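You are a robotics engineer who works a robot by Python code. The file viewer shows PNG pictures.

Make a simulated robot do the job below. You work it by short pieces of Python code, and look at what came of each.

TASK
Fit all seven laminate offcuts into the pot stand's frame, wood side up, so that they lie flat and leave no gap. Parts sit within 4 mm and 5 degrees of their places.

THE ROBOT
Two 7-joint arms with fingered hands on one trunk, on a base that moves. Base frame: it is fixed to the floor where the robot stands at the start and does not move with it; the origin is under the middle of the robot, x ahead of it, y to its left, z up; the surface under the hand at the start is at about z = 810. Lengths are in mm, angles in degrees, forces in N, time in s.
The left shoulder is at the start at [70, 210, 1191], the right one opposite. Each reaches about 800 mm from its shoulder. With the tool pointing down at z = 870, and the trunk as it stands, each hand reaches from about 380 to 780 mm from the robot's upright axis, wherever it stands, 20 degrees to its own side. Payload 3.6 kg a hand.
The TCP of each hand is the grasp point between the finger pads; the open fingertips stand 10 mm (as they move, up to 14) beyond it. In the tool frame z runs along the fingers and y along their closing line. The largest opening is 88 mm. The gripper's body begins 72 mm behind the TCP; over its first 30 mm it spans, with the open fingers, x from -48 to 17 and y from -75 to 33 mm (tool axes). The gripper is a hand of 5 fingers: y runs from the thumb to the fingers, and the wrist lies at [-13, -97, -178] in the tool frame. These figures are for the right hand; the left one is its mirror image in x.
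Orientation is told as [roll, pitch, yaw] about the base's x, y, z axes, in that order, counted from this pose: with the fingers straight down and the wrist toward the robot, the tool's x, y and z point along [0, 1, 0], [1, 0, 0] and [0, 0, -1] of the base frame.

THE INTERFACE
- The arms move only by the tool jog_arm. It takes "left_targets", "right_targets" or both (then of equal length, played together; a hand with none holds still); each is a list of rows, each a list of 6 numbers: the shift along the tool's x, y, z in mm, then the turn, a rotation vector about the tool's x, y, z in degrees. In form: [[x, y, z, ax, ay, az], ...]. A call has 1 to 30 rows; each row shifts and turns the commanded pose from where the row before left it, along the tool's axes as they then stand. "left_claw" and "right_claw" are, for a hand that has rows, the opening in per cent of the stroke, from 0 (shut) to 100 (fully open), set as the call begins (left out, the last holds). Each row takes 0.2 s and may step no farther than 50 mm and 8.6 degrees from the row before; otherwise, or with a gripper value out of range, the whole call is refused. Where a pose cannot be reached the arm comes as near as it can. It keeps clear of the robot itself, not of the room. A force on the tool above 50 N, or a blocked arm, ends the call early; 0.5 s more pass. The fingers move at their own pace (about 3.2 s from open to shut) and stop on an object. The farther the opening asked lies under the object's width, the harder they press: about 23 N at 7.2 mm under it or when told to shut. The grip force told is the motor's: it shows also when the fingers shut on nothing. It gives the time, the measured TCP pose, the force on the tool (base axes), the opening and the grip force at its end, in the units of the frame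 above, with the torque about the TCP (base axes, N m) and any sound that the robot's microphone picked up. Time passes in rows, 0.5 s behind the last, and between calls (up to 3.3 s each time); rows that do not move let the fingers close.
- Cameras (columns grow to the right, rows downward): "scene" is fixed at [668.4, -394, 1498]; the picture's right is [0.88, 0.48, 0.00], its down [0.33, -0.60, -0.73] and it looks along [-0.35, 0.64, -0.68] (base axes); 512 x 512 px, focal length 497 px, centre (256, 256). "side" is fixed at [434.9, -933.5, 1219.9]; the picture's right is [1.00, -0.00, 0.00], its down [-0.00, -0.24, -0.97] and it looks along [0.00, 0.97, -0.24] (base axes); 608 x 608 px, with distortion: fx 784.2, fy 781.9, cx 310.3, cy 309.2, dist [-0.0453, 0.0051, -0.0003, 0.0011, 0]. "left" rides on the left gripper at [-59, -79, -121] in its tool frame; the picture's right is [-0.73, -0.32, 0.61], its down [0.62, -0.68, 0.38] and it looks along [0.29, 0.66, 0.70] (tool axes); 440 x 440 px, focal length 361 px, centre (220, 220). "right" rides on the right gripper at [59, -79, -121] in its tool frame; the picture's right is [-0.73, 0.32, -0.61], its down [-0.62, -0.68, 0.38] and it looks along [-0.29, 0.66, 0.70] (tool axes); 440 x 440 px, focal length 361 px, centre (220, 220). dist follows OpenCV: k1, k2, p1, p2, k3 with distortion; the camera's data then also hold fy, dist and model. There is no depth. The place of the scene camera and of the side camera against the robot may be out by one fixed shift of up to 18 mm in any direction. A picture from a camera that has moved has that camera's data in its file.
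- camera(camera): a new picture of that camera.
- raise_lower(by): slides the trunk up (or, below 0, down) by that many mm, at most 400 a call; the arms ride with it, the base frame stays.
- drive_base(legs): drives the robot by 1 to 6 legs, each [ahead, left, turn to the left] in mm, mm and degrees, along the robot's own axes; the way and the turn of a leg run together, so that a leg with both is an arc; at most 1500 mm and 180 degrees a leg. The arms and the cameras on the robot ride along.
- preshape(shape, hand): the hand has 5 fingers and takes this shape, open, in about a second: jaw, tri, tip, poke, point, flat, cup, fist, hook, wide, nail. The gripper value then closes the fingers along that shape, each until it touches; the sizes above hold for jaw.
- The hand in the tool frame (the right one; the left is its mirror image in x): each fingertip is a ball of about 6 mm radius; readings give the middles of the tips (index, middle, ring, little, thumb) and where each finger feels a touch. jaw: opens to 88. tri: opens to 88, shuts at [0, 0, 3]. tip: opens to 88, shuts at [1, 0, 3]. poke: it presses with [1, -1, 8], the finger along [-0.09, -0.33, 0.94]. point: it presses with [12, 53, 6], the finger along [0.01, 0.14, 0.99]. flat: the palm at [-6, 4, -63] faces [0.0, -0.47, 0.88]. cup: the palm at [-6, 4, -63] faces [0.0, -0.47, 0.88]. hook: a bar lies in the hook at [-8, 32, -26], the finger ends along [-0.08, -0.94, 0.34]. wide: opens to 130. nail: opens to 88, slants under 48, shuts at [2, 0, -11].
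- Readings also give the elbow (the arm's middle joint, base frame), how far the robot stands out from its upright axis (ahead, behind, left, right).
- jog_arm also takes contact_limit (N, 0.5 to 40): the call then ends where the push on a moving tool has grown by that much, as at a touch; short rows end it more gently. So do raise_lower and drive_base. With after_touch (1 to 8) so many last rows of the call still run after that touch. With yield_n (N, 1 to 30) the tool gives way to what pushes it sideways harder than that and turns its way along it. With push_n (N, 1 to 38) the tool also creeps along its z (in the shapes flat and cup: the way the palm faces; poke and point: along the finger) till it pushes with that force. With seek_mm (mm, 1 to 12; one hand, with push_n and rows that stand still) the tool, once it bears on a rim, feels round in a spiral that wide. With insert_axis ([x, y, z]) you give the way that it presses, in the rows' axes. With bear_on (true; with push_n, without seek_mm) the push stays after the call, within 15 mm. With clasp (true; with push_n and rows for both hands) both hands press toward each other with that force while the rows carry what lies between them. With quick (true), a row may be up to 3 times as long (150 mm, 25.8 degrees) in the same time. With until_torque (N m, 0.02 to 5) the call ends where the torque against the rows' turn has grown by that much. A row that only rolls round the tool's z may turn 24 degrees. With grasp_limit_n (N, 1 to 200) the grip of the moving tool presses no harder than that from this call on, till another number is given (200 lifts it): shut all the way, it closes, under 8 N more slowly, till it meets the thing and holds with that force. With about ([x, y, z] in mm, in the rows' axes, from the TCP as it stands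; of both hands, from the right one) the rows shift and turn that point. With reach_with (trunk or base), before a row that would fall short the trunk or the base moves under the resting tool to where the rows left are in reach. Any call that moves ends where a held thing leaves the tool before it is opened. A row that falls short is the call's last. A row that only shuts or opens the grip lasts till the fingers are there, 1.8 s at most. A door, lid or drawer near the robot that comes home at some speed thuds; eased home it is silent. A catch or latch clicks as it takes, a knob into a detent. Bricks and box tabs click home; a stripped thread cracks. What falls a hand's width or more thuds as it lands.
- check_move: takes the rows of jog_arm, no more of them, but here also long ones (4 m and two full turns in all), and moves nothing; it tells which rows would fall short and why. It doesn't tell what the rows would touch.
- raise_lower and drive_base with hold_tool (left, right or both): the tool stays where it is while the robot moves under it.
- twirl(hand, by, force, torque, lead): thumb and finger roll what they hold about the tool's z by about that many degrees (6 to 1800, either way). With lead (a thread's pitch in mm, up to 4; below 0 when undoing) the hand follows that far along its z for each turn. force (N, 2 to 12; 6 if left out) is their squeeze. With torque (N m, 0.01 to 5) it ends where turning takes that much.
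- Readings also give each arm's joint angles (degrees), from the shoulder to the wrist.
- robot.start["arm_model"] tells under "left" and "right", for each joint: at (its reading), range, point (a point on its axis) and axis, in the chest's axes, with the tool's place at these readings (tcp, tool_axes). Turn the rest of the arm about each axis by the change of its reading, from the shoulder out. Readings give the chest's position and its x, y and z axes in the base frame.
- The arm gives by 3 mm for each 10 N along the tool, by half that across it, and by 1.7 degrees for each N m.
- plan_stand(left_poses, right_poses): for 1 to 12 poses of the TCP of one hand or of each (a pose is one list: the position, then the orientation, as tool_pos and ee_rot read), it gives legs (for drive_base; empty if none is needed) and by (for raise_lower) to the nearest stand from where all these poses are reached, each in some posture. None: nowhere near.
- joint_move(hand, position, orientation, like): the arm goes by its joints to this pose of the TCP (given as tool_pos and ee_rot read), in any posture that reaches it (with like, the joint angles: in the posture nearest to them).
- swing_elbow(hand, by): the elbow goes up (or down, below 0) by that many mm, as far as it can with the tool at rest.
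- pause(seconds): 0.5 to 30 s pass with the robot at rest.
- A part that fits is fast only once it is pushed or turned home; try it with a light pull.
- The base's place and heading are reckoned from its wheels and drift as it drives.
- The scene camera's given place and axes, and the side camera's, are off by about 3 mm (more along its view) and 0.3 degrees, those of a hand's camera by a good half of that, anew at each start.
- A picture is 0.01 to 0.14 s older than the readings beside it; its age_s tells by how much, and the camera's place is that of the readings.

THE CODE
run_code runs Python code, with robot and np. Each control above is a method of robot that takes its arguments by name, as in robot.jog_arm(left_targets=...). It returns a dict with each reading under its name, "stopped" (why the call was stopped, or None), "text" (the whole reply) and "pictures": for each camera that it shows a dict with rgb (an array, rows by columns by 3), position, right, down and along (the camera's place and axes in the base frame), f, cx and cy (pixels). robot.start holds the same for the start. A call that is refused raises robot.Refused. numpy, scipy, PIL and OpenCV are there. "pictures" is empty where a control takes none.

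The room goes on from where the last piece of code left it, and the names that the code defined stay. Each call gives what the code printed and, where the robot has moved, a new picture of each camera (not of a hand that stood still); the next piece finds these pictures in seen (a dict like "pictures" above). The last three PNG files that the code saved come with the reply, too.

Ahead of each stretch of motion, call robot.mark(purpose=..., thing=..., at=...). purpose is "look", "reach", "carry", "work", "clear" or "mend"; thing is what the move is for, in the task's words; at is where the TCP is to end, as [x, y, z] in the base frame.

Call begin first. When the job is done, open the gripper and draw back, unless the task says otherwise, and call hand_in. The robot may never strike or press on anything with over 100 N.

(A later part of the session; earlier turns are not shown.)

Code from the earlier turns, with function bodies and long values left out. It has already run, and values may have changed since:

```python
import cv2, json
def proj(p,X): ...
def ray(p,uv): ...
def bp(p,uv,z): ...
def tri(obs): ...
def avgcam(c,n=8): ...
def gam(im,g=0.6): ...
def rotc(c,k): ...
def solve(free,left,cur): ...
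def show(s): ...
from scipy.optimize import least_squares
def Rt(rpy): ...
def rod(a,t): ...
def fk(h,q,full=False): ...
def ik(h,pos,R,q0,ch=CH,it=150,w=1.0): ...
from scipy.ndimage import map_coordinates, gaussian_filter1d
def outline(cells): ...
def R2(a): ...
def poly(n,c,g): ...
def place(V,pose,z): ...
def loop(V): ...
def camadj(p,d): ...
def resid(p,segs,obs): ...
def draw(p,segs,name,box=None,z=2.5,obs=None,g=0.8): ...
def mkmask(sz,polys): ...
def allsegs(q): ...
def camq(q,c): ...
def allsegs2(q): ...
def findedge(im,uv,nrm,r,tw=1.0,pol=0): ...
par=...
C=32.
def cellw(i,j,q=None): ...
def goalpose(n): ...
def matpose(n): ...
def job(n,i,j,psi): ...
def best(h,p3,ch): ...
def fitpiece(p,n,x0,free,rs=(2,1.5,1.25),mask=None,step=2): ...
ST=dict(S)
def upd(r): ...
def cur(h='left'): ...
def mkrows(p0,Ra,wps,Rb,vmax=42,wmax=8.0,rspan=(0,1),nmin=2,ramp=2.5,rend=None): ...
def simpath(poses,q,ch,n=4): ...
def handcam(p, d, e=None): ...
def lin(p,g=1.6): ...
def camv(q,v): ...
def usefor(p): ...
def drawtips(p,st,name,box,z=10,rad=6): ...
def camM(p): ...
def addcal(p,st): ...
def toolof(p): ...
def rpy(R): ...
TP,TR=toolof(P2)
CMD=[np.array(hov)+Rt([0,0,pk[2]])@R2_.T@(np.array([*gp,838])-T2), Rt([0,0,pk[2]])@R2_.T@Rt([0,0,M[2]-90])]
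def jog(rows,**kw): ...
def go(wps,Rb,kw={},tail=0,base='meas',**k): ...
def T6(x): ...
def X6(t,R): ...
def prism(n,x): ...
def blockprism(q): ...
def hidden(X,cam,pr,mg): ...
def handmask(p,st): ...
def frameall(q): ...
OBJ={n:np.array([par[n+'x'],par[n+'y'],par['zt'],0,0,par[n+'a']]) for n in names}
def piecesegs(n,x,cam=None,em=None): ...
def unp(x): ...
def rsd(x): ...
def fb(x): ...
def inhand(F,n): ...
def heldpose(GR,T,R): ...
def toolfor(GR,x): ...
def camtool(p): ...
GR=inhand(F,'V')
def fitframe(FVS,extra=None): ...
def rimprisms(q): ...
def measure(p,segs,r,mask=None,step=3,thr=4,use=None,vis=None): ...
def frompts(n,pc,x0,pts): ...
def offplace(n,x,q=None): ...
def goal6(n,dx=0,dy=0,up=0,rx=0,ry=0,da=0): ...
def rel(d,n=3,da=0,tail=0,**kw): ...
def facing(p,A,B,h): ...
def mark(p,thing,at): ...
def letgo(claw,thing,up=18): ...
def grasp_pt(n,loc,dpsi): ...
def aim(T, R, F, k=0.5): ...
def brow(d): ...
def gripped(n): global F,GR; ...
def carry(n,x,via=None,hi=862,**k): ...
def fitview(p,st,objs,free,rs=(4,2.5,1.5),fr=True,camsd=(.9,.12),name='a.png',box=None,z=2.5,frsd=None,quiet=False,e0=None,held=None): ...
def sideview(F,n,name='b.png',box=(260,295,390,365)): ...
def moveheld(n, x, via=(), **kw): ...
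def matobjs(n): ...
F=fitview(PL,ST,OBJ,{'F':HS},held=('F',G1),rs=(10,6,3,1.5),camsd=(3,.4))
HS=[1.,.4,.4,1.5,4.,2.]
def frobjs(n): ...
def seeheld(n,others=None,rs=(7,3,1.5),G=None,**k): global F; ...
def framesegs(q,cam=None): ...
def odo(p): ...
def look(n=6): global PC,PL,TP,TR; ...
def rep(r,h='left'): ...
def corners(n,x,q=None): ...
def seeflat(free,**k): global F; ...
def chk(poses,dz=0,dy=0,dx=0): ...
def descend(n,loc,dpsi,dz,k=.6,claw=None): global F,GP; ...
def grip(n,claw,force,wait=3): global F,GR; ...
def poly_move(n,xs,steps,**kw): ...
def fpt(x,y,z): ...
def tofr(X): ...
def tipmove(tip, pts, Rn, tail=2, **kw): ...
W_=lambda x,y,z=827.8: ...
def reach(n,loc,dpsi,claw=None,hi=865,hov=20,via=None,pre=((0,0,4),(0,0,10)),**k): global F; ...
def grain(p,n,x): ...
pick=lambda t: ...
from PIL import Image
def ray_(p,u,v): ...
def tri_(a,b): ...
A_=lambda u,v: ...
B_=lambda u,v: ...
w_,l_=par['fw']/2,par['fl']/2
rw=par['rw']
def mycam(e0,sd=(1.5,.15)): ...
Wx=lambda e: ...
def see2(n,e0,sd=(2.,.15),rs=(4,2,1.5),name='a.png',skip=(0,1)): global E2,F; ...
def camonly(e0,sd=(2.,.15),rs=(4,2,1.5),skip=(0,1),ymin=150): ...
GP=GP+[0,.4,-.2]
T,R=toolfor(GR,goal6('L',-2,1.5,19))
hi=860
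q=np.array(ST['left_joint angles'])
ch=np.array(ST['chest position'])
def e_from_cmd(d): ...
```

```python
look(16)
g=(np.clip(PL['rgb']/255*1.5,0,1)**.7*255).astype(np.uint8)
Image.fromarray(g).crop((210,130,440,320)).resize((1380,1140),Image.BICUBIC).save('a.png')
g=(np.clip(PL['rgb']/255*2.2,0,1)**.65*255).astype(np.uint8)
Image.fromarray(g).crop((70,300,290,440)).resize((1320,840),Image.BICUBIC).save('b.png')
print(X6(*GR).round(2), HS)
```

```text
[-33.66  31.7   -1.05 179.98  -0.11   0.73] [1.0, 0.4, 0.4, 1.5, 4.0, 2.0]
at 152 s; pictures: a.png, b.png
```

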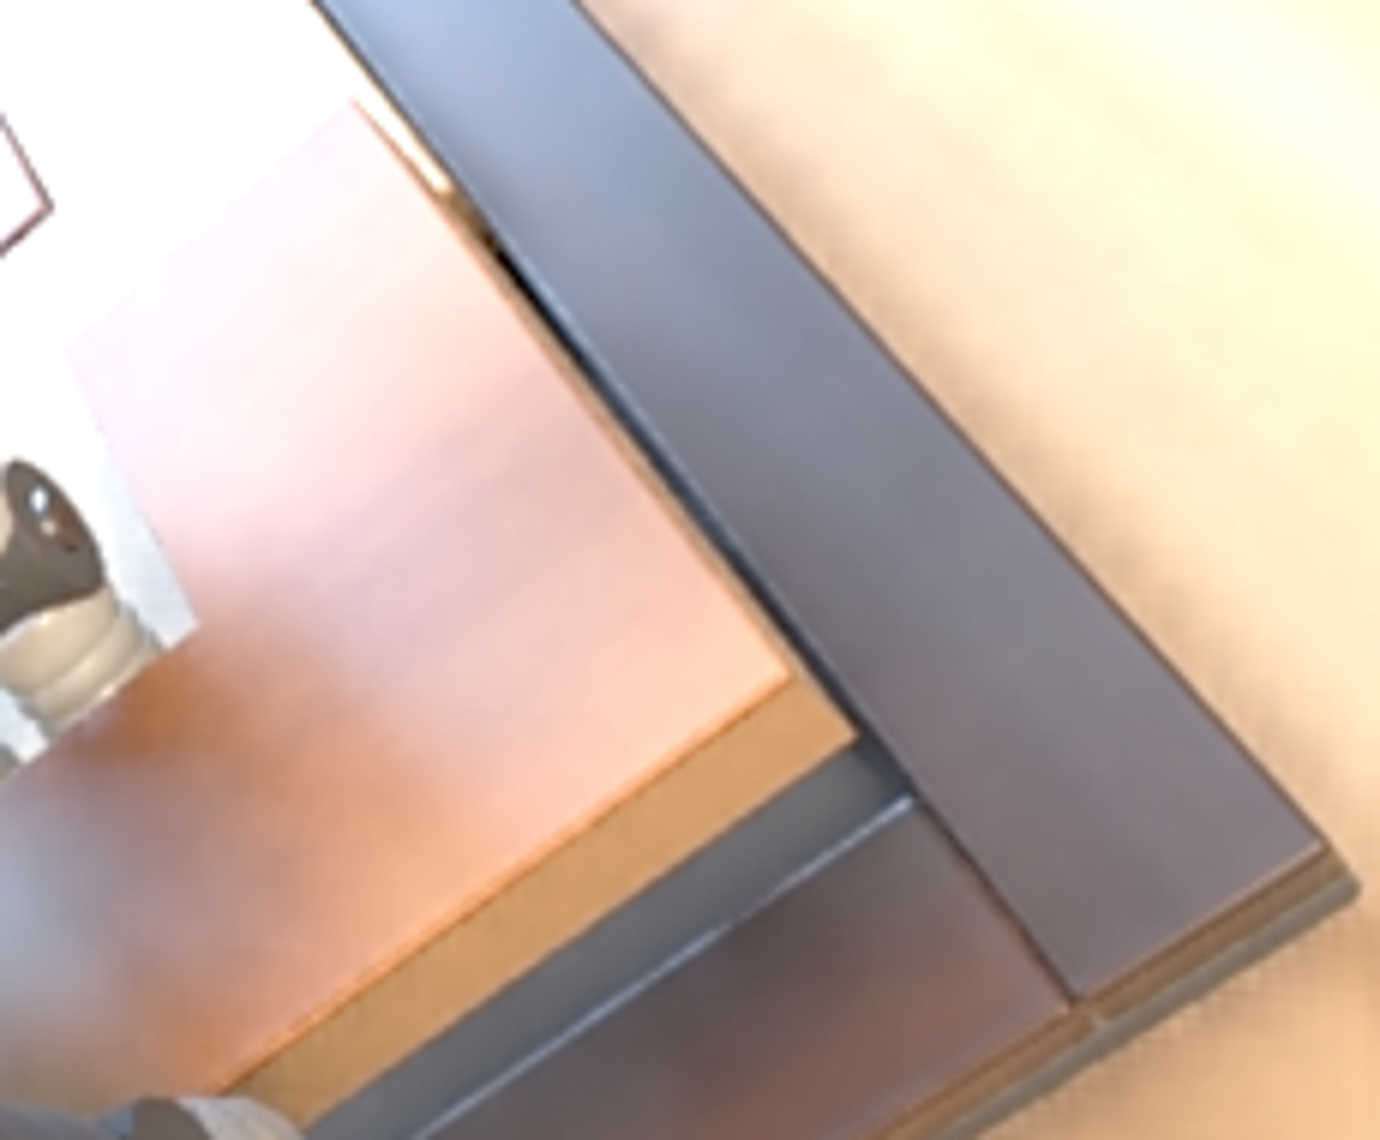

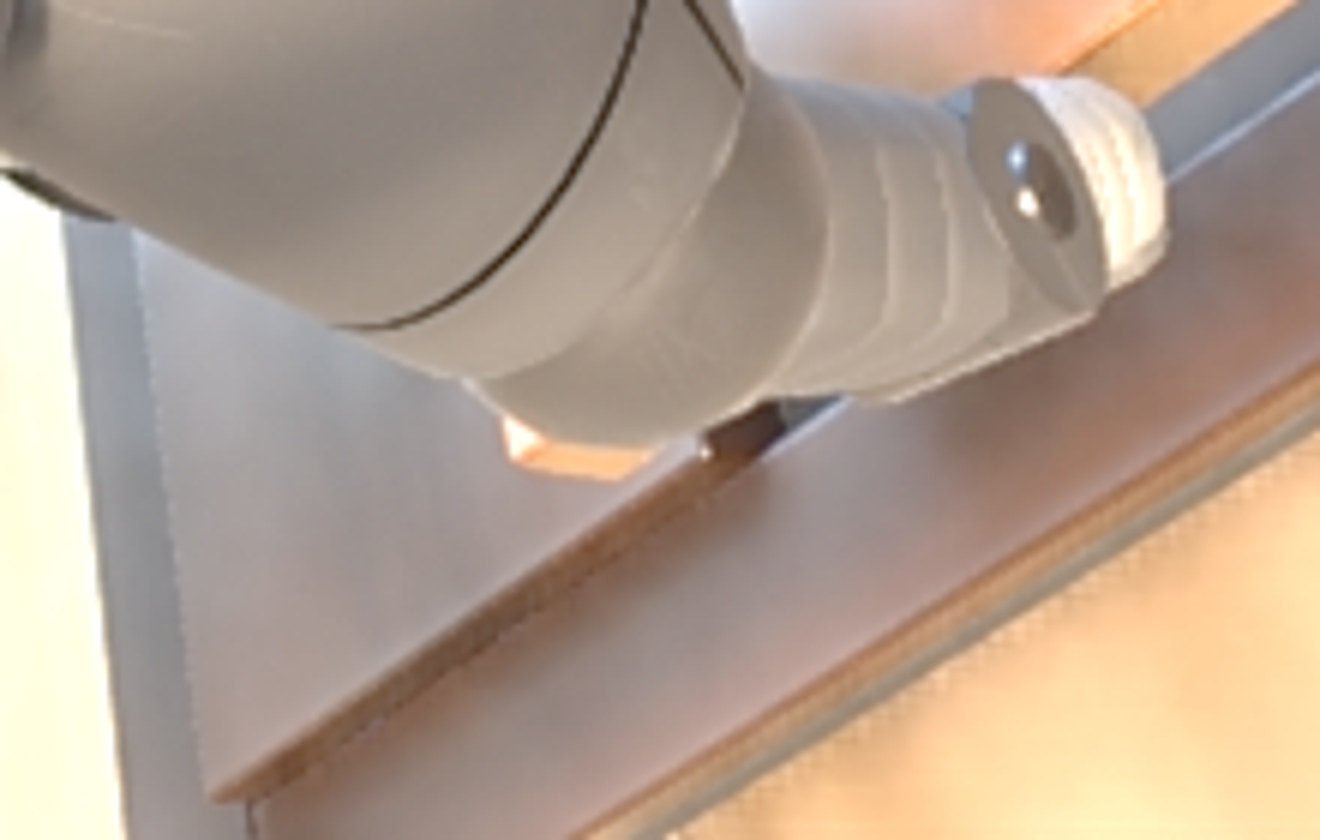

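```python
A_=lambda u,v:np.array([210+u/6,130+v/6]); B_=lambda u,v:np.array([70+u/6,300+v/6]); C_=lambda u,v:np.array([u/3,v/3])
x0_,x1_,y0_,y1_=64-w_,64+w_,96-l_,96+l_
def camfit(pts,e0,segs=(4,5,7),sd=(2,.15)):
    e=np.array(e0,float); ob=np.zeros((0,7)); hm=handmask(PL,ST); sg=framesegs(par)
    for r in (None,2,1.5):
        if r: ob=measure(camadj(PC,e),sg,r,mask=hm,use=lambda si,a,b:(-1 if si==4 else 0) if si in segs else None)
        f=lambda e:np.r_[np.concatenate([(proj(camadj(PC,e),X)-uv)/s for X,uv,s in pts]),(resid(camadj(PC,e),sg,ob)/2. if len(ob) else []),e[:3]/sd[0],e[3:]/sd[1]]
        e=least_squares(f,e).x
    pc=camadj(PC,e); rr=resid(pc,sg,ob)
    print({int(s):(int((ob[:,0]==s).sum()),float(rr[ob[:,0]==s].mean().round(2)),float(rr[ob[:,0]==s].std().round(2))) for s in set(ob[:,0])})
    print([(proj(pc,X)-uv).round(1).tolist() for X,uv,s in pts]); return e
pts=[(fpt(x0_,y1_,823.0),A_(912,793),.4),(fpt(x0_-rw,y1_+rw,823.0),A_(1326,845),.4),(fpt(x0_,y1_+rw,823.0),A_(1076,1003),.4),
     (fpt(x1_-64.,y1_-.2,828.),B_(704,453),.4),(fpt(x1_,y1_,828.),B_(208,798),.5),(fpt(x1_-64.15,y1_,823.1),B_(757,460),.6),
     (fpt(x0_-rw,y0_-rw,823.1),C_(621,60),.5),(fpt(x0_,y0_-rw,823.1),C_(577,106),.5)]
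e=camfit(pts,np.zeros(6)); pc=camadj(PC,e); Tt,Rr=toolof(camadj(PL,e)); print(e.round(2),(Tt-CMD[0]).round(2))
print('W corner',tofr(bp(pc,A_(452,185),829.1)).round(2),tofr(bp(pc,A_(452,185),828.5)).round(2))
def heldfit(n,pc,Tt,Rr,lp,dsd=.4):
    V=poly(n,C,.4)
    def f(x):
        t,R=T6(x); r=[(proj(pc,R@np.r_[V[k],z]+t)-uv)/.35 for k,z,uv in lp]
        # depth and middle of the piece between the tips as at the grasp
        c=np.array([0,0,3.]); a=GR[1].T@(c-GR[0]); b=R.T@(Tt+Rr@c-t)
        return np.r_[np.concatenate(r),(b-a)/[1,.7,dsd]]
    s=least_squares(f,heldpose(GR,Tt,Rr)); print(s.fun.round(1)); return s.x
print(poly('L',C,.4))
lp=[(0,0,A_(353,97)),(1,0,A_(63,352)),(2,0,A_(199,628)),(5,0,A_(791,676)),(5,-11.8,A_(858,738)),(4,0,B_(511,461)),(4,-11.8,B_(620,479))]
for dsd in(.3,2):
    x=heldfit('L',pc,Tt,Rr,lp,dsd); print(offplace('L',x).round(2)); 
x=heldfit('L',pc,Tt,Rr,lp,.4); corners('L',x)
```

```text
{4: (51, -0.2, 0.11), 5: (29, 0.12, 0.09), 7: (111, -0.32, 0.7)}
[[0.7, -0.8], [-0.0, -0.2], [0.1, -0.2], [0.9, -0.0], [-0.4, 1.1], [-1.0, -0.5], [0.4, -1.1], [-0.0, 0.0]]
[ 1.14  1.42  1.15 -0.   -0.1  -0.05] [1.56 1.61 1.81]
W corner [-16.56 144.28 829.1 ] [-16.5  143.75 828.5 ]
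[[-15.6 -15.6]
 [ 15.6 -15.6]
 [ 15.6  16.4]
 [ 79.6  16.4]
 [ 79.6  47.6]
 [-15.6  47.6]]
[ 0.7  0.8 -1.7  0.4 -0.1 -1.8 -0.1 -1.3  0.2  2.4 -0.6 -0.1  1.7 -0.2 -0.1 -0.5 -0.5]
[-1.18  2.99 21.53  3.16 -1.77  0.93]
[ 0.7  0.6 -1.6  0.3 -0.2 -1.8 -0.2 -1.3  0.3  2.4 -0.7 -0.   1.6 -0.1 -0.1 -0.6 -0.1]
[-1.19  3.04 21.61  3.22 -1.71  0.91]
[ 0.7  0.8 -1.7  0.4 -0.1 -1.8 -0.2 -1.3  0.2  2.4 -0.6 -0.1  1.7 -0.2 -0.1 -0.5 -0.5]
   corner [-0.5  4.5] bottom off [-0.15  3.15 18.19]
   corner [0.5 4.5] bottom off [-0.17  3.63 19.11]
   corner [0.5 5.5] bottom off [-0.71  3.58 20.91]
   corner [2.5 5.5] bottom off [-0.74  4.55 22.76]
   corner [2.5 6.5] bottom off [-1.28  4.5  24.54]
   corner [-0.5  6.5] bottom off [-1.23  3.04 21.77]
at 152 s; pictures: none, as the robot has not moved
```

```python
F['tool']=(Tt,Rr); F['o']['L']=x; F['e']=e
print('tips z',[(Tt+Rr@np.array(ST['left_fingertips'][k]))[2].round(2)-6.3 for k in(0,1,4)])
REF=dict(img=PL['rgb'].copy(),pts=pts,lp=lp,pc=pc,d=Tt-CMD[0])
def track(img0,uv0,img1,uv1,h=6,s=7):
    # sub-pixel template match of the patch at uv0 near uv1
    z=4; g=lambda im,uv,h:np.stack([map_coordinates(im[...,c],np.meshgrid(uv[1]-.5+np.arange(-h*z,h*z+1)/z,uv[0]-.5+np.arange(-h*z,h*z+1)/z,indexing='ij'),order=3,mode='nearest') for c in range(3)],-1).astype(np.float32)
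    m=cv2.matchTemplate(g(img1,uv1,h+s),g(img0,uv0,h),cv2.TM_CCOEFF_NORMED); j,i=np.unravel_index(m.argmax(),m.shape)
    return np.array(uv1)+(np.array([i,j])/z-s),m.max()
def see3(zoom=True):
    global F
    look(12); e0=np.r_[CMD[0]+REF['d']-TP,0,0,0]; e0[3:]=[0,-.1,-.05]; e0[:3]+=CMD[0]+REF['d']-toolof(camadj(PL,e0))[0]; p0=camadj(PC,e0); P=[]
    for X,uv,s in REF['pts']:
        u,c=track(REF['img'],uv,PL['rgb'],proj(p0,X)+uv-proj(REF['pc'],X))
        if c>.93: P.append((X,u,s))
        else: print('drop',tofr(X).round(),round(float(c),2))
    e=camfit(P,e0); pc=camadj(PC,e); Tt,Rr=toolof(camadj(PL,e)); L_=[]
    for k,z,uv in REF['lp']:
        u,c=track(REF['img'],uv,PL['rgb'],uv,h=5,s=5); print((k,z),(u-uv).round(2),round(float(c),2))
        if c>.85: L_.append((k,z,u))
    x=heldfit('L',pc,Tt,Rr,L_); F=dict(F); F['tool']=(Tt,Rr); F['o']={**F['o'],'L':x}; F['e']=e; F['pc']=pc
    print('off',offplace('L',x).round(2),'tool-cmd',(Tt-CMD[0]).round(2),'tips z',[round(float((Tt+Rr@np.array(ST['left_fingertips'][k]))[2])-6.3,2) for k in(0,1,4)]); corners('L',x)
    draw(pc,framesegs(par)+piecesegs('L',x)+piecesegs('W',OBJ['W'])[:10],'a.png',None,3)
    g=(np.clip(PL['rgb']/255*1.2,0,1)**.7*255).astype(np.uint8); Image.fromarray(g).crop((140,70,420,400)).resize((1120,1320),Image.BICUBIC).save('b.png')
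r=moveheld('L',goal6('L',-2.0,1.6,12.2,2.2,-.6,.6),vmax=3.5,ramp=1,rend=2,tail=1)
see3()
```

```text
tips z [np.float64(839.51), np.float64(840.5), np.float64(843.1)]
5 rows; aim [423.87 594.22 838.72] [ -1.05   1.   -91.55]
t 152.9 stopped: None {'ft_force': [-0.1, 0.1, -0.1], 'moment': [0.02, -0.03, 0.01], 'opening': 25.8, 'gripper_force': 10.5, 'touch': [[-6.8, 14.5, 3.6], [8.0, 15.0, 3.6], None, None, [0.2, -16.4, 2.0]], 'joint angles': [67.6, 56.7, -116.4, 42.1, -27.7, 71.8, 50.1]} {}
cam-cmd [0.58 0.39 2.51] [-0.05  0.45 -0.36]
drop [ 81. 208. 828.] 0.72
drop [145. 208. 828.] 0.72
drop [ 81. 208. 823.] 0.79
{4: (53, -0.23, 0.11), 5: (32, 0.19, 0.11), 7: (111, -0.36, 0.63)}
[[0.8, -0.7], [0.3, -0.2], [0.2, -0.1], [0.2, -0.9], [-0.4, 0.2]]
(0, 0) [-3.5  2.5] 0.89
(1, 0) [0. 0.] 0.99
(2, 0) [0. 0.] 0.97
(5, 0) [0. 0.] 0.97
(5, -11.8) [-0.5  -0.25] 0.72
(4, 0) [0. 0.] 1.0
(4, -11.8) [-5.   -0.75] 0.78
[ 6.4 -2.1 -5.5  2.8 -1.1 -0.5 -0.7 -0.8  0.4  0.5 -0.6  0.5  2.3]
off [-1.64  0.23 10.57  1.44 -1.73  1.06] tool-cmd [1.4  0.95 1.37] tips z [829.77, 830.48, 832.7]
   corner [-0.5  4.5] bottom off [-0.51 -0.16  8.38]
   corner [0.5 4.5] bottom off [-0.53  0.42  9.31]
   corner [0.5 5.5] bottom off [-1.14  0.4  10.14]
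   corner [2.5 5.5] bottom off [-1.18  1.56 12.03]
   corner [2.5 6.5] bottom off [-1.77  1.54 12.84]
   corner [-0.5  6.5] bottom off [-1.71 -0.19 10.02]
at 153 s; pictures: scene, left, side, a.png, b.png
```

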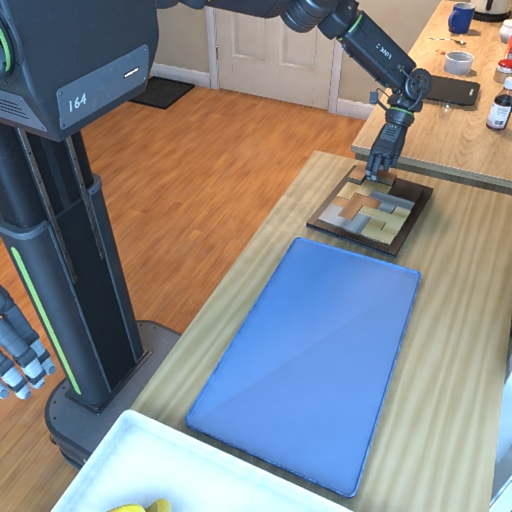

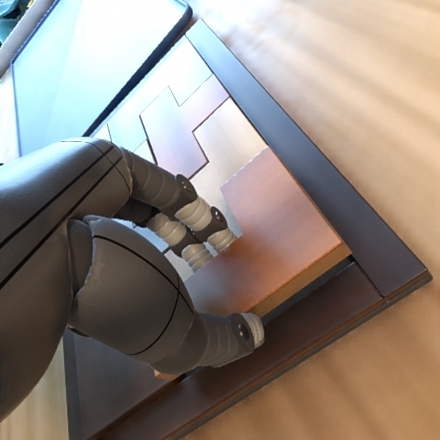

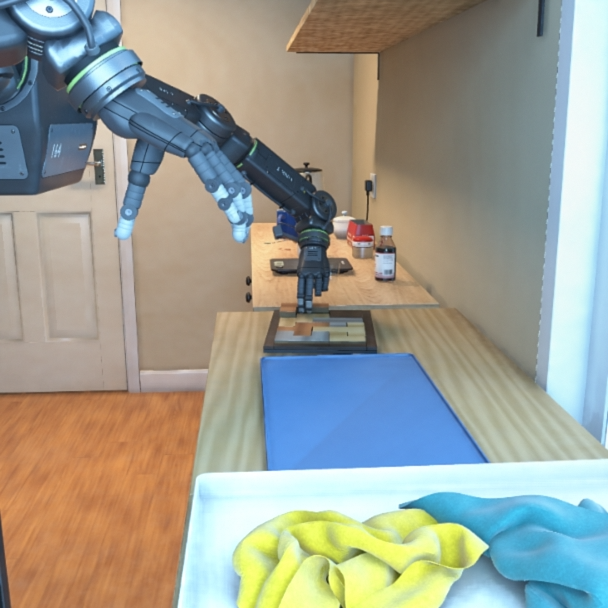

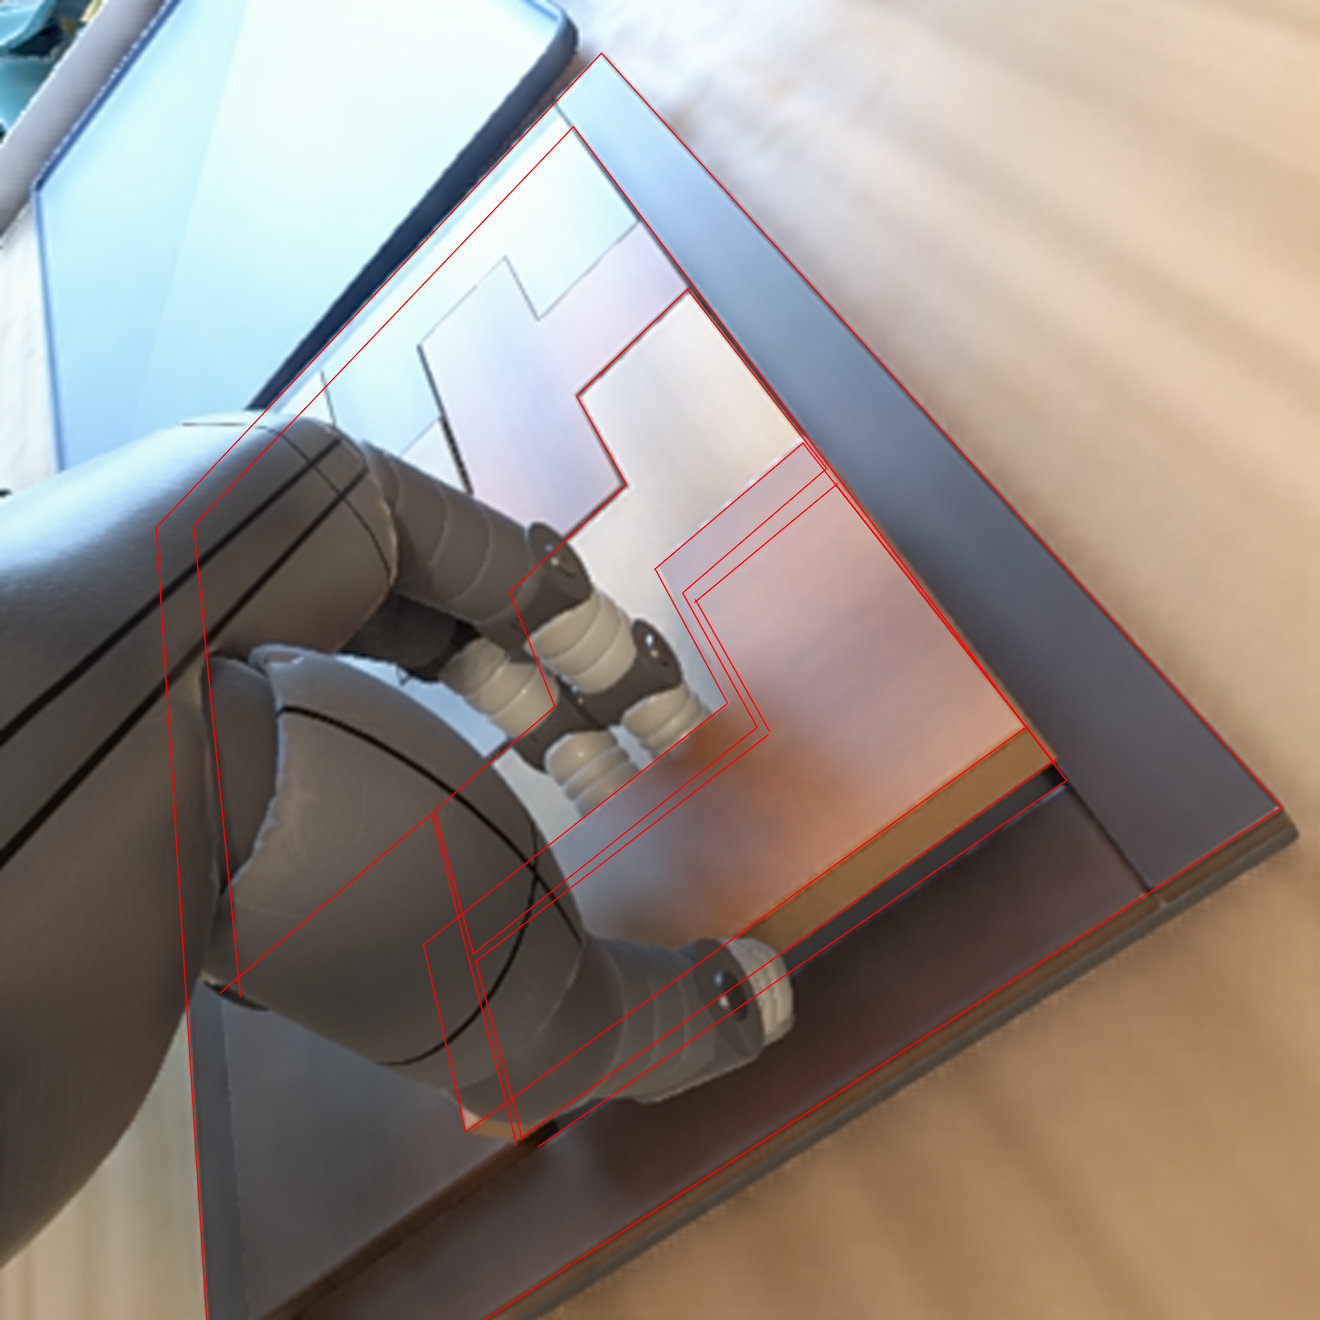

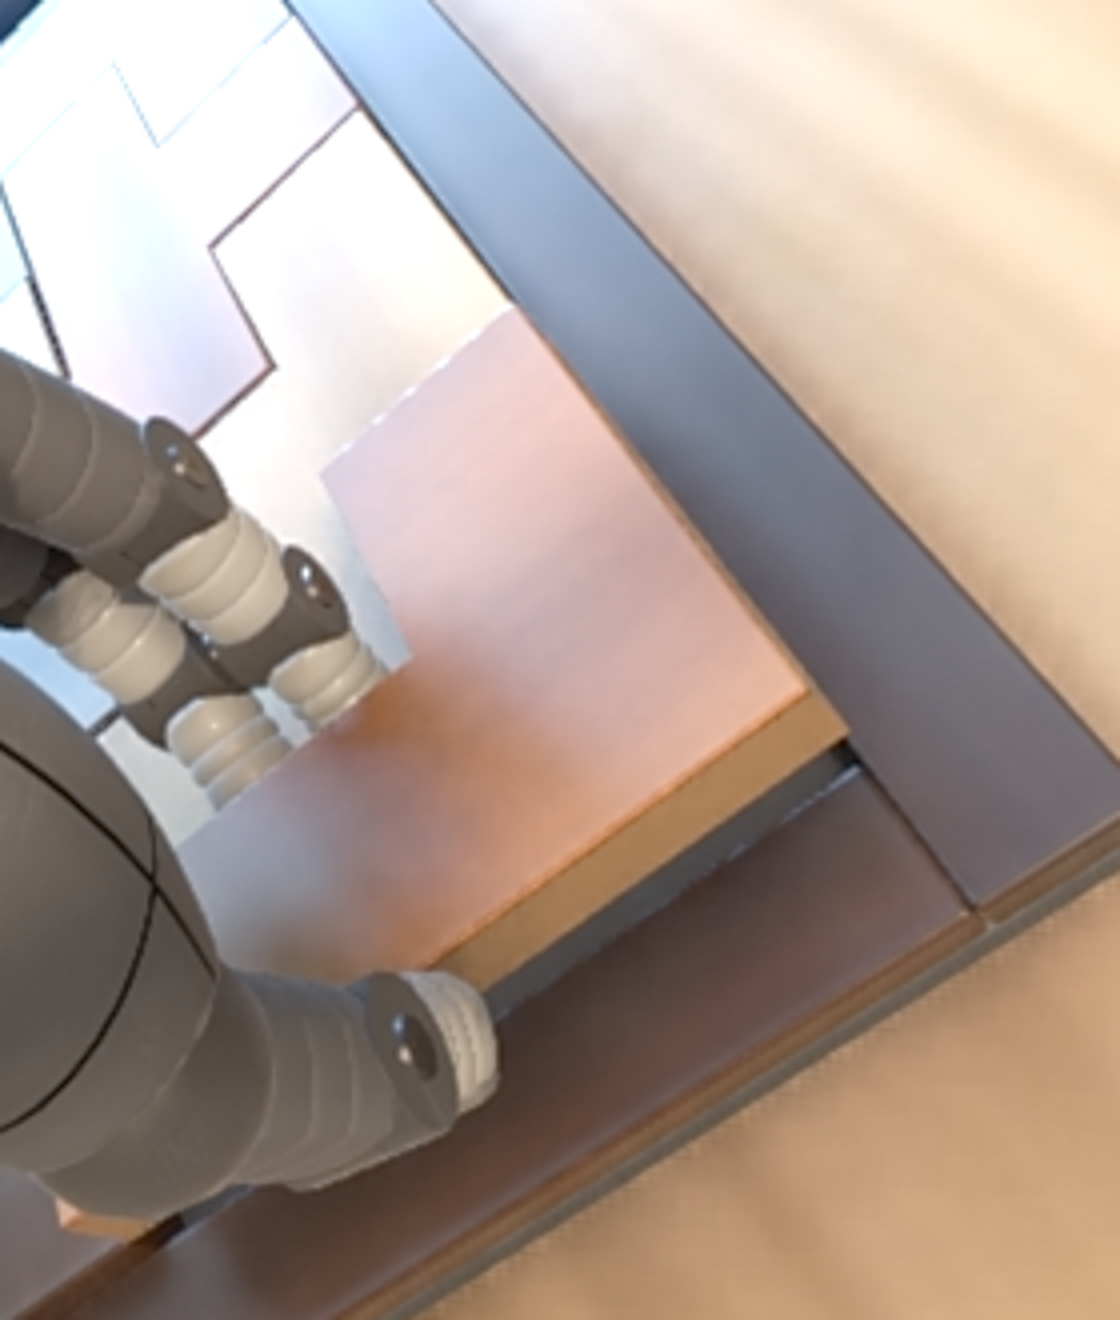

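```python
Tt,Rr=F['tool']; x=heldfit('L',F['pc'],Tt,Rr,REF['lp']); F['o']['L']=x; print(offplace('L',x).round(2)); corners('L',x)
GL=inhand(F,'L'); print(X6(*GL).round(2))
sideview(F,'L','c.png',box=(260,280,390,360))
g=(np.clip(PL['rgb']/255*2.2,0,1)**.65*255).astype(np.uint8)
Image.fromarray(g).crop((130,345,230,405)).resize((1200,720),Image.BICUBIC).save('b.png')
```

```text
[ 0.7  0.8 -1.7  0.4 -0.1 -1.8 -0.2 -1.3  0.2  2.4 -0.6 -0.1  1.7 -0.2 -0.1 -0.5 -0.5]
[-2.18  0.97 11.75  2.43 -0.57  0.34]
   corner [-0.5  4.5] bottom off [-1.83  1.29  9.72]
   corner [0.5 4.5] bottom off [-1.84  1.47  9.99]
   corner [0.5 5.5] bottom off [-2.03  1.44 11.36]
   corner [2.5 5.5] bottom off [-2.03  1.81 11.91]
   corner [2.5 6.5] bottom off [-2.22  1.78 13.26]
   corner [-0.5  6.5] bottom off [-2.22  1.23 12.43]
[ -33.08   32.02    0.26 -179.      1.51   -0.32]
at 153 s; pictures: c.png, b.png
```

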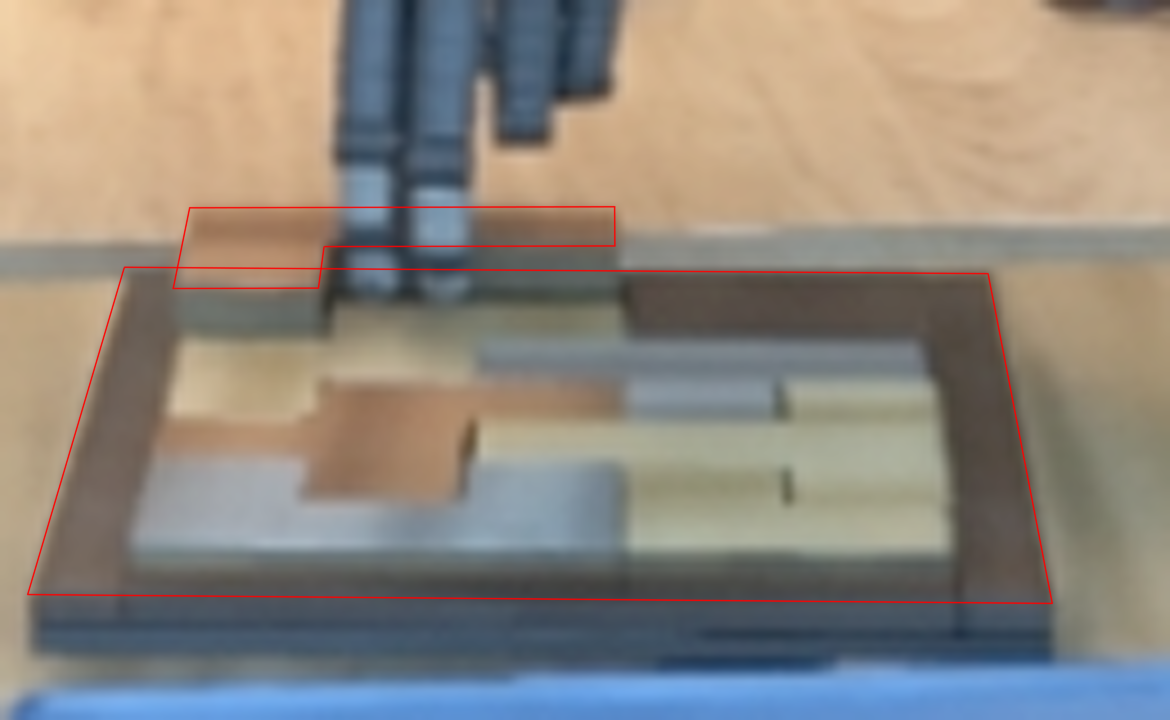

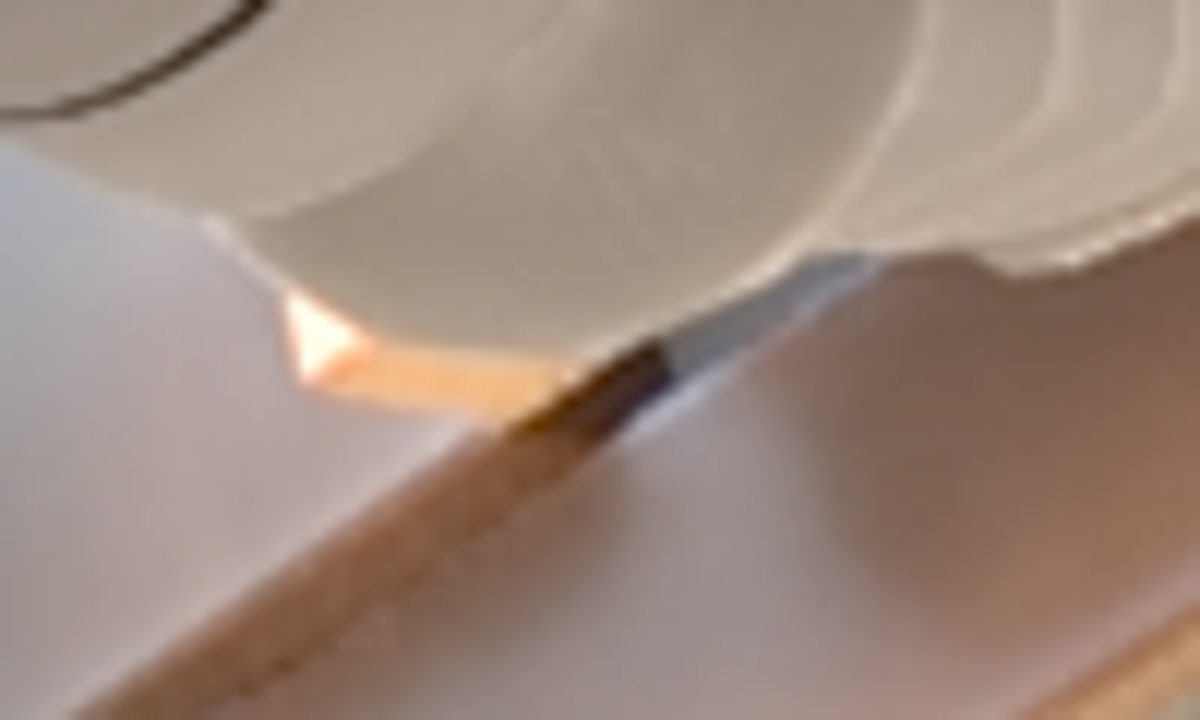

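```python
r=poly_move('L',[goal6('L',-1.8,.8,10.9,1.6,.7,.3),goal6('L',.05,-1.6,10.9,1.6,.7,.2)],[1,2],tail=1)
REF['lp_all']=REF['lp']; REF['img2']=None
def see4():
    global F
    look(12); e0=np.r_[CMD[0]+REF['d']-TP,0,0,0]; e0[3:]=[0,-.1,-.05]; e0[:3]+=CMD[0]+REF['d']-toolof(camadj(PL,e0))[0]; p0=camadj(PC,e0); P=[]
    for X,uv,s in REF['pts']:
        u,c=track(REF['img'],uv,PL['rgb'],proj(p0,X)+uv-proj(REF['pc'],X))
        if c>.9: P.append((X,u,s))
        else: print('drop',tofr(X).round(),round(float(c),2))
    e=camfit(P,e0); pc=camadj(PC,e); Tt,Rr=toolof(camadj(PL,e)); V=poly('L',C,.4); x0=heldpose(GL,Tt,Rr); D=[]
    pj=lambda x,k:proj(pc,T6(x)[1]@np.r_[V[k],0]+x[:3])
    for k,z,uv in REF['lp']:
        if z==0 and k!=0:
            u,c=track(REF['img'],uv,PL['rgb'],uv,h=5,s=6); print(k,(u-uv).round(2),round(float(c),2))
            if c>.85: D.append((k,pj(x0,k)+u-uv))
    def f(x):
        t,R=T6(x); c=np.array([0,0,3.]); return np.r_[np.concatenate([(pj(x,k)-u)/.3 for k,u in D]),(R.T@(Tt+Rr@c-t)-GL[1].T@(c-GL[0]))/[1,.7,.3],(x-x0)[3:]/2]
    x=least_squares(f,x0).x; F=dict(F); F['tool']=(Tt,Rr); F['o']={**F['o'],'L':x}; F['e']=e; F['pc']=pc
    print('rigid',offplace('L',x0).round(2)); print('off',offplace('L',x).round(2),'tool-cmd',(Tt-CMD[0]).round(2),'tips z',[round(float((Tt+Rr@np.array(ST['left_fingertips'][k]))[2])-6.3,2) for k in(0,1,4)]); corners('L',x)
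    draw(pc,framesegs(par)+piecesegs('L',x)+piecesegs('W',OBJ['W'])[:10],'a.png',None,3)
    g=(np.clip(PL['rgb']/255*1.1,0,1)**.7*255).astype(np.uint8); Image.fromarray(g).crop((140,70,420,400)).resize((1120,1320),Image.BICUBIC).save('b.png')
REF['d']=np.array([1.3,1.1,1.3]); see4()
```

```text
t 154.2 stopped: None {'ft_force': [0.0, 2.1, 1.9], 'moment': [-0.03, -0.02, 0.01], 'opening': 25.5, 'gripper_force': 9.8, 'touch': [[-7.0, 16.0, 4.1], [7.6, 15.1, 4.0], None, None, [0.1, -16.6, 2.9]], 'joint angles': [65.9, 54.1, -115.7, 37.2, -26.2, 75.2, 49.3]} {}
cam-cmd [-0.94  0.79  1.61] [ 0.01  0.02 -0.19]
drop [-17. 226. 823.] 0.89
drop [145. 208. 828.] 0.71
{4: (52, -0.25, 0.15), 5: (30, 0.28, 0.12), 7: (111, -0.38, 0.58)}
[[0.5, -0.7], [0.6, -0.2], [0.8, -0.0], [-1.6, -0.2], [0.2, -1.1], [-0.2, 0.3]]
1 [-0.25  0.25] 0.99
2 [0.25 0.5 ] 0.97
5 [0.75 1.  ] 0.96
4 [-0.5  0.5] 0.96
rigid [-0.6  -1.22 10.57  1.2   0.6   0.33]
off [-0.54 -1.04 10.49  0.78  0.01  0.4 ] tool-cmd [0.75 1.37 1.01] tips z [828.76, 829.2, 829.5]
   corner [-0.5  4.5] bottom off [-0.27 -1.15  9.98]
   corner [0.5 4.5] bottom off [-0.28 -0.93  9.96]
   corner [0.5 5.5] bottom off [-0.5  -0.93 10.39]
   corner [2.5 5.5] bottom off [-0.5  -0.49 10.35]
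   corner [2.5 6.5] bottom off [-0.72 -0.49 10.78]
   corner [-0.5  6.5] bottom off [-0.71 -1.15 10.84]
at 154 s; pictures: scene, side, a.png, b.png
```

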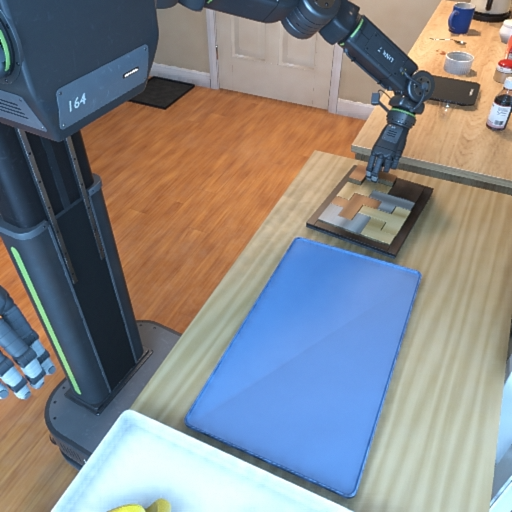

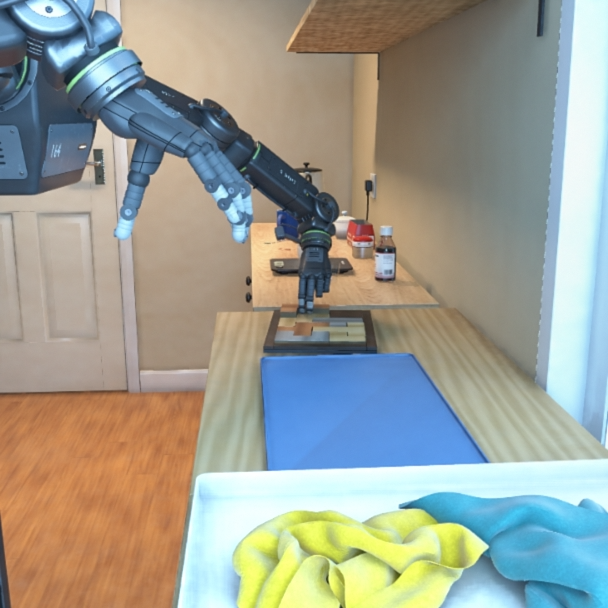

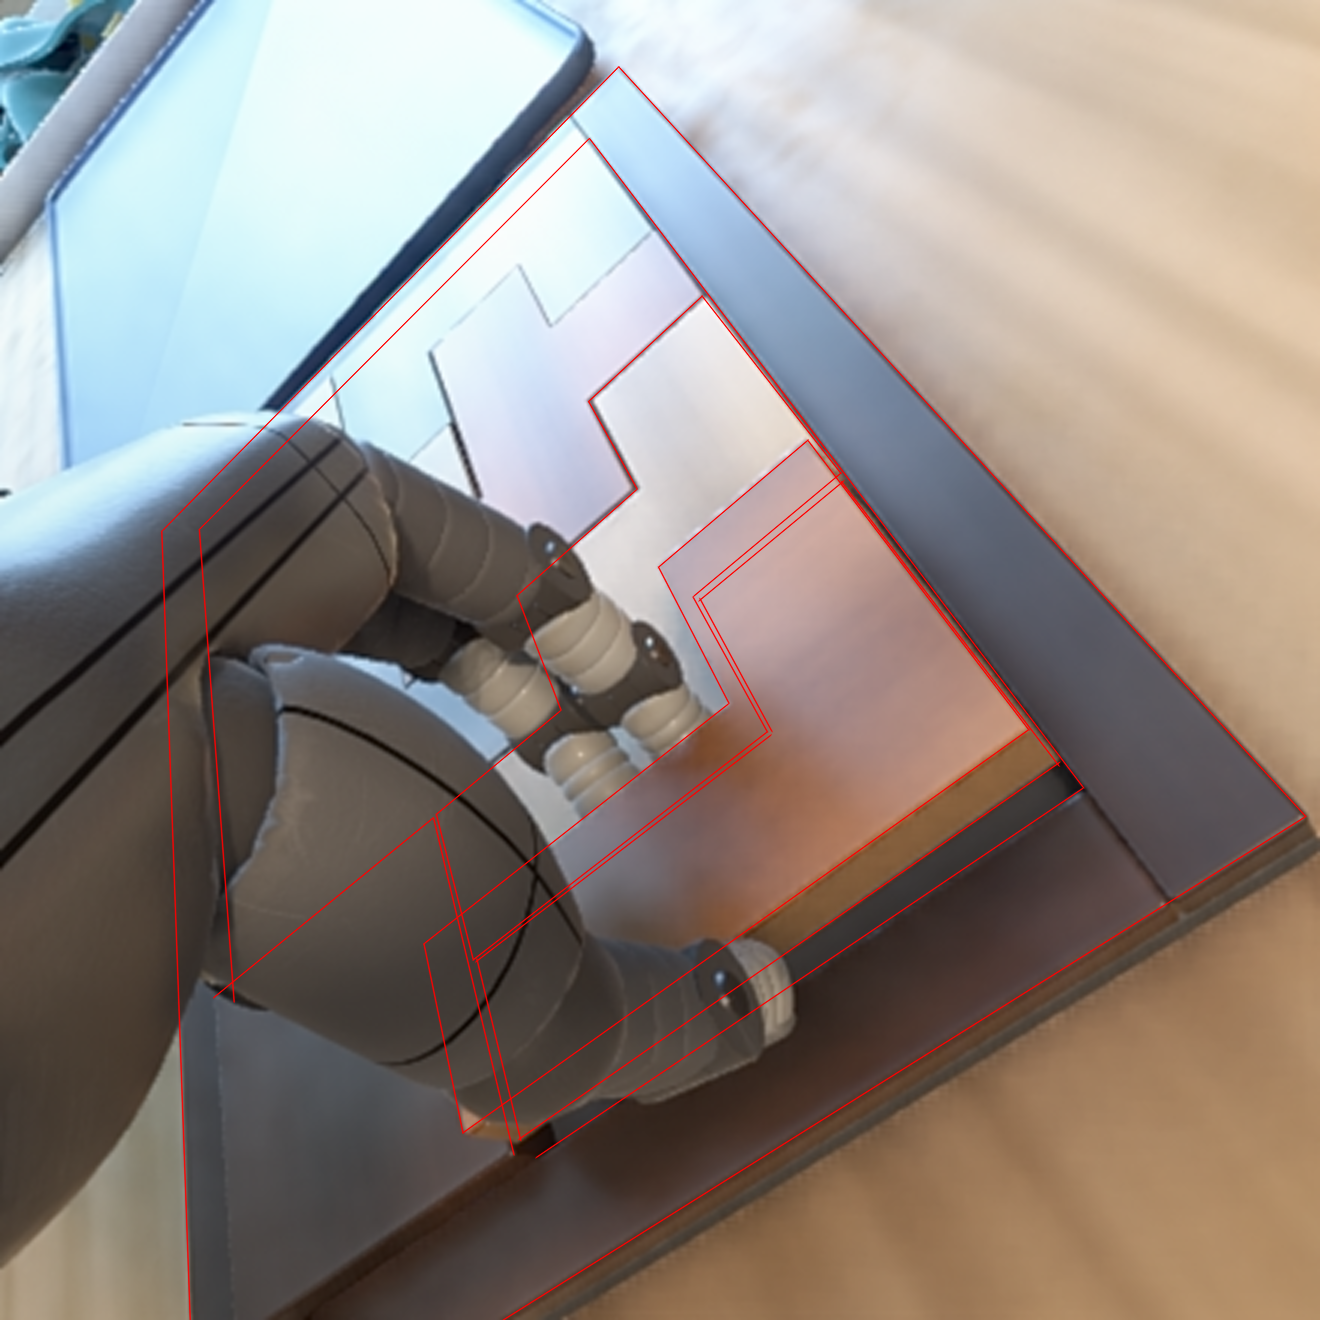

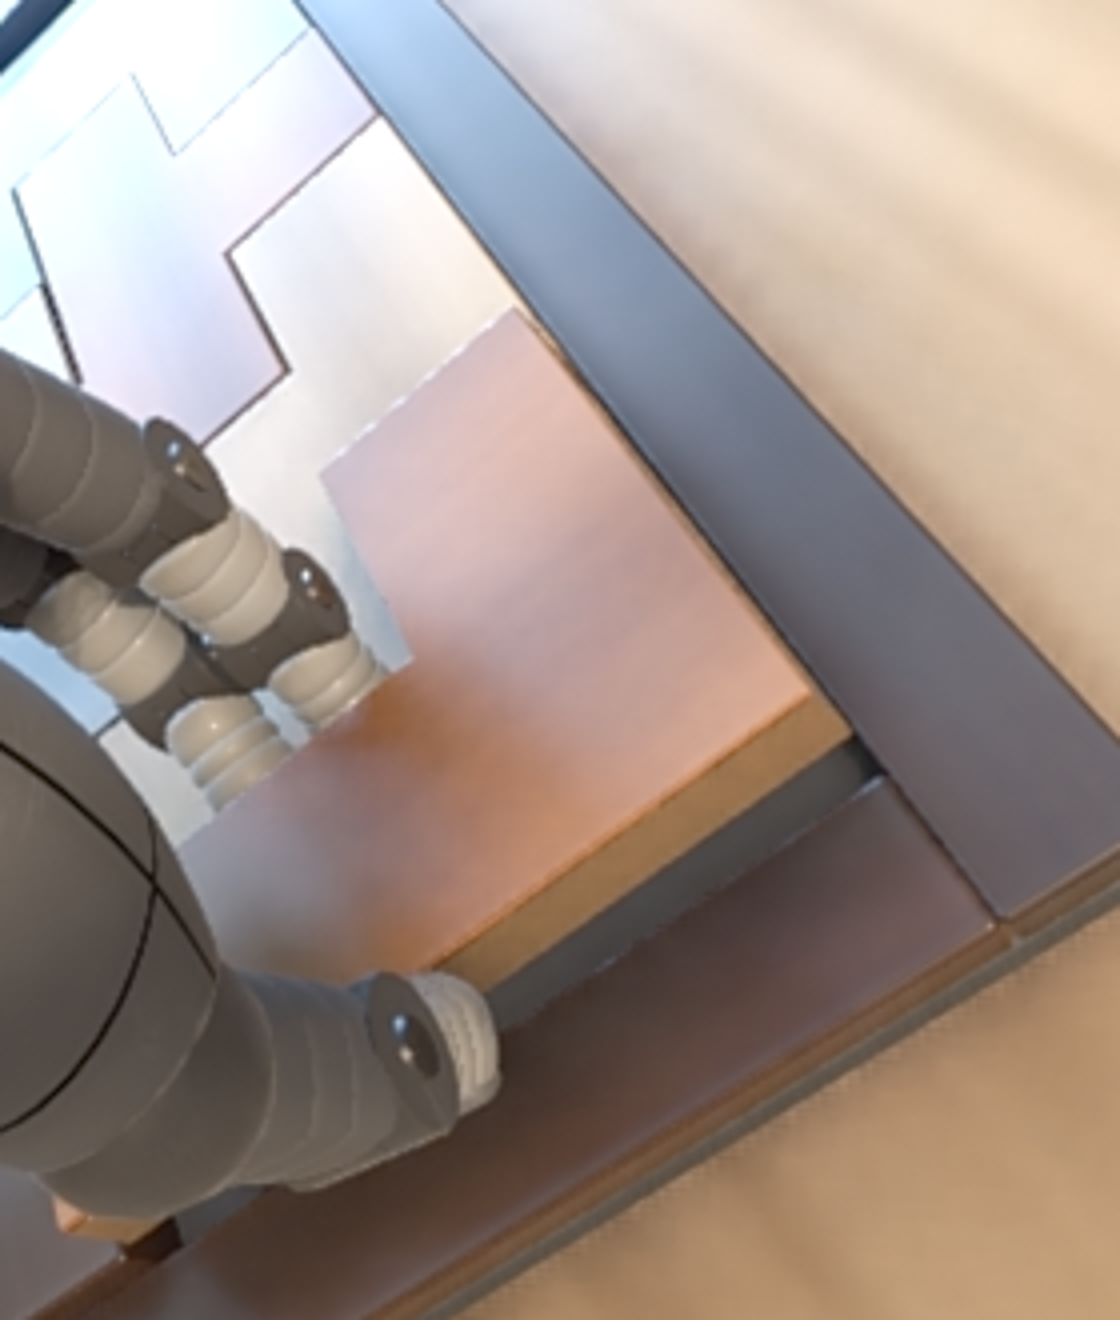

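```python
r=poly_move('L',[goal6('L',.15,-1.35,10.8,.8,0,.1)],[1],tail=1)
REF['d']=np.array([.9,1.2,1.1]); see4()
```

```text
t 154.7 stopped: None {'ft_force': [-0.1, -0.4, -0.2], 'moment': [-0.03, -0.02, 0.0], 'opening': 24.8, 'gripper_force': 9.7, 'touch': [[-7.0, 15.4, 3.8], [7.7, 15.1, 4.7], None, None, [-0.7, -16.8, 2.9]], 'joint angles': [66.0, 54.0, -115.7, 37.0, -26.2, 75.3, 49.4]} {}
cam-cmd [-0.2   0.7   1.31] [-0.03 -0.11  0.06]
drop [ 81. 208. 828.] 0.89
drop [145. 208. 828.] 0.73
{4: (52, -0.3, 0.14), 5: (30, 0.06, 0.13), 7: (111, -0.37, 0.58)}
[[0.6, -0.6], [0.4, -0.2], [0.4, -0.2], [-1.1, -0.3], [0.3, -0.8], [-0.4, 0.3]]
1 [0.   0.25] 0.99
2 [0.25 0.5 ] 0.97
5 [0.75 0.75] 0.99
4 [-0.5  0.5] 0.96
rigid [ 0.19 -0.91 10.91  1.26  0.63  0.33]
off [ 0.2  -0.71 10.86  1.04  0.11  0.4 ] tool-cmd [0.83 2.03 1.03] tips z [829.08, 829.51, 829.85]
   corner [-0.5  4.5] bottom off [ 0.45 -0.76 10.25]
   corner [0.5 4.5] bottom off [ 0.44 -0.54 10.17]
   corner [0.5 5.5] bottom off [ 0.22 -0.55 10.75]
   corner [2.5 5.5] bottom off [ 0.22 -0.1  10.58]
   corner [2.5 6.5] bottom off [ 0.01 -0.11 11.16]
   corner [-0.5  6.5] bottom off [ 0.01 -0.77 11.4 ]
at 155 s; pictures: scene, side, a.png, b.png
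```

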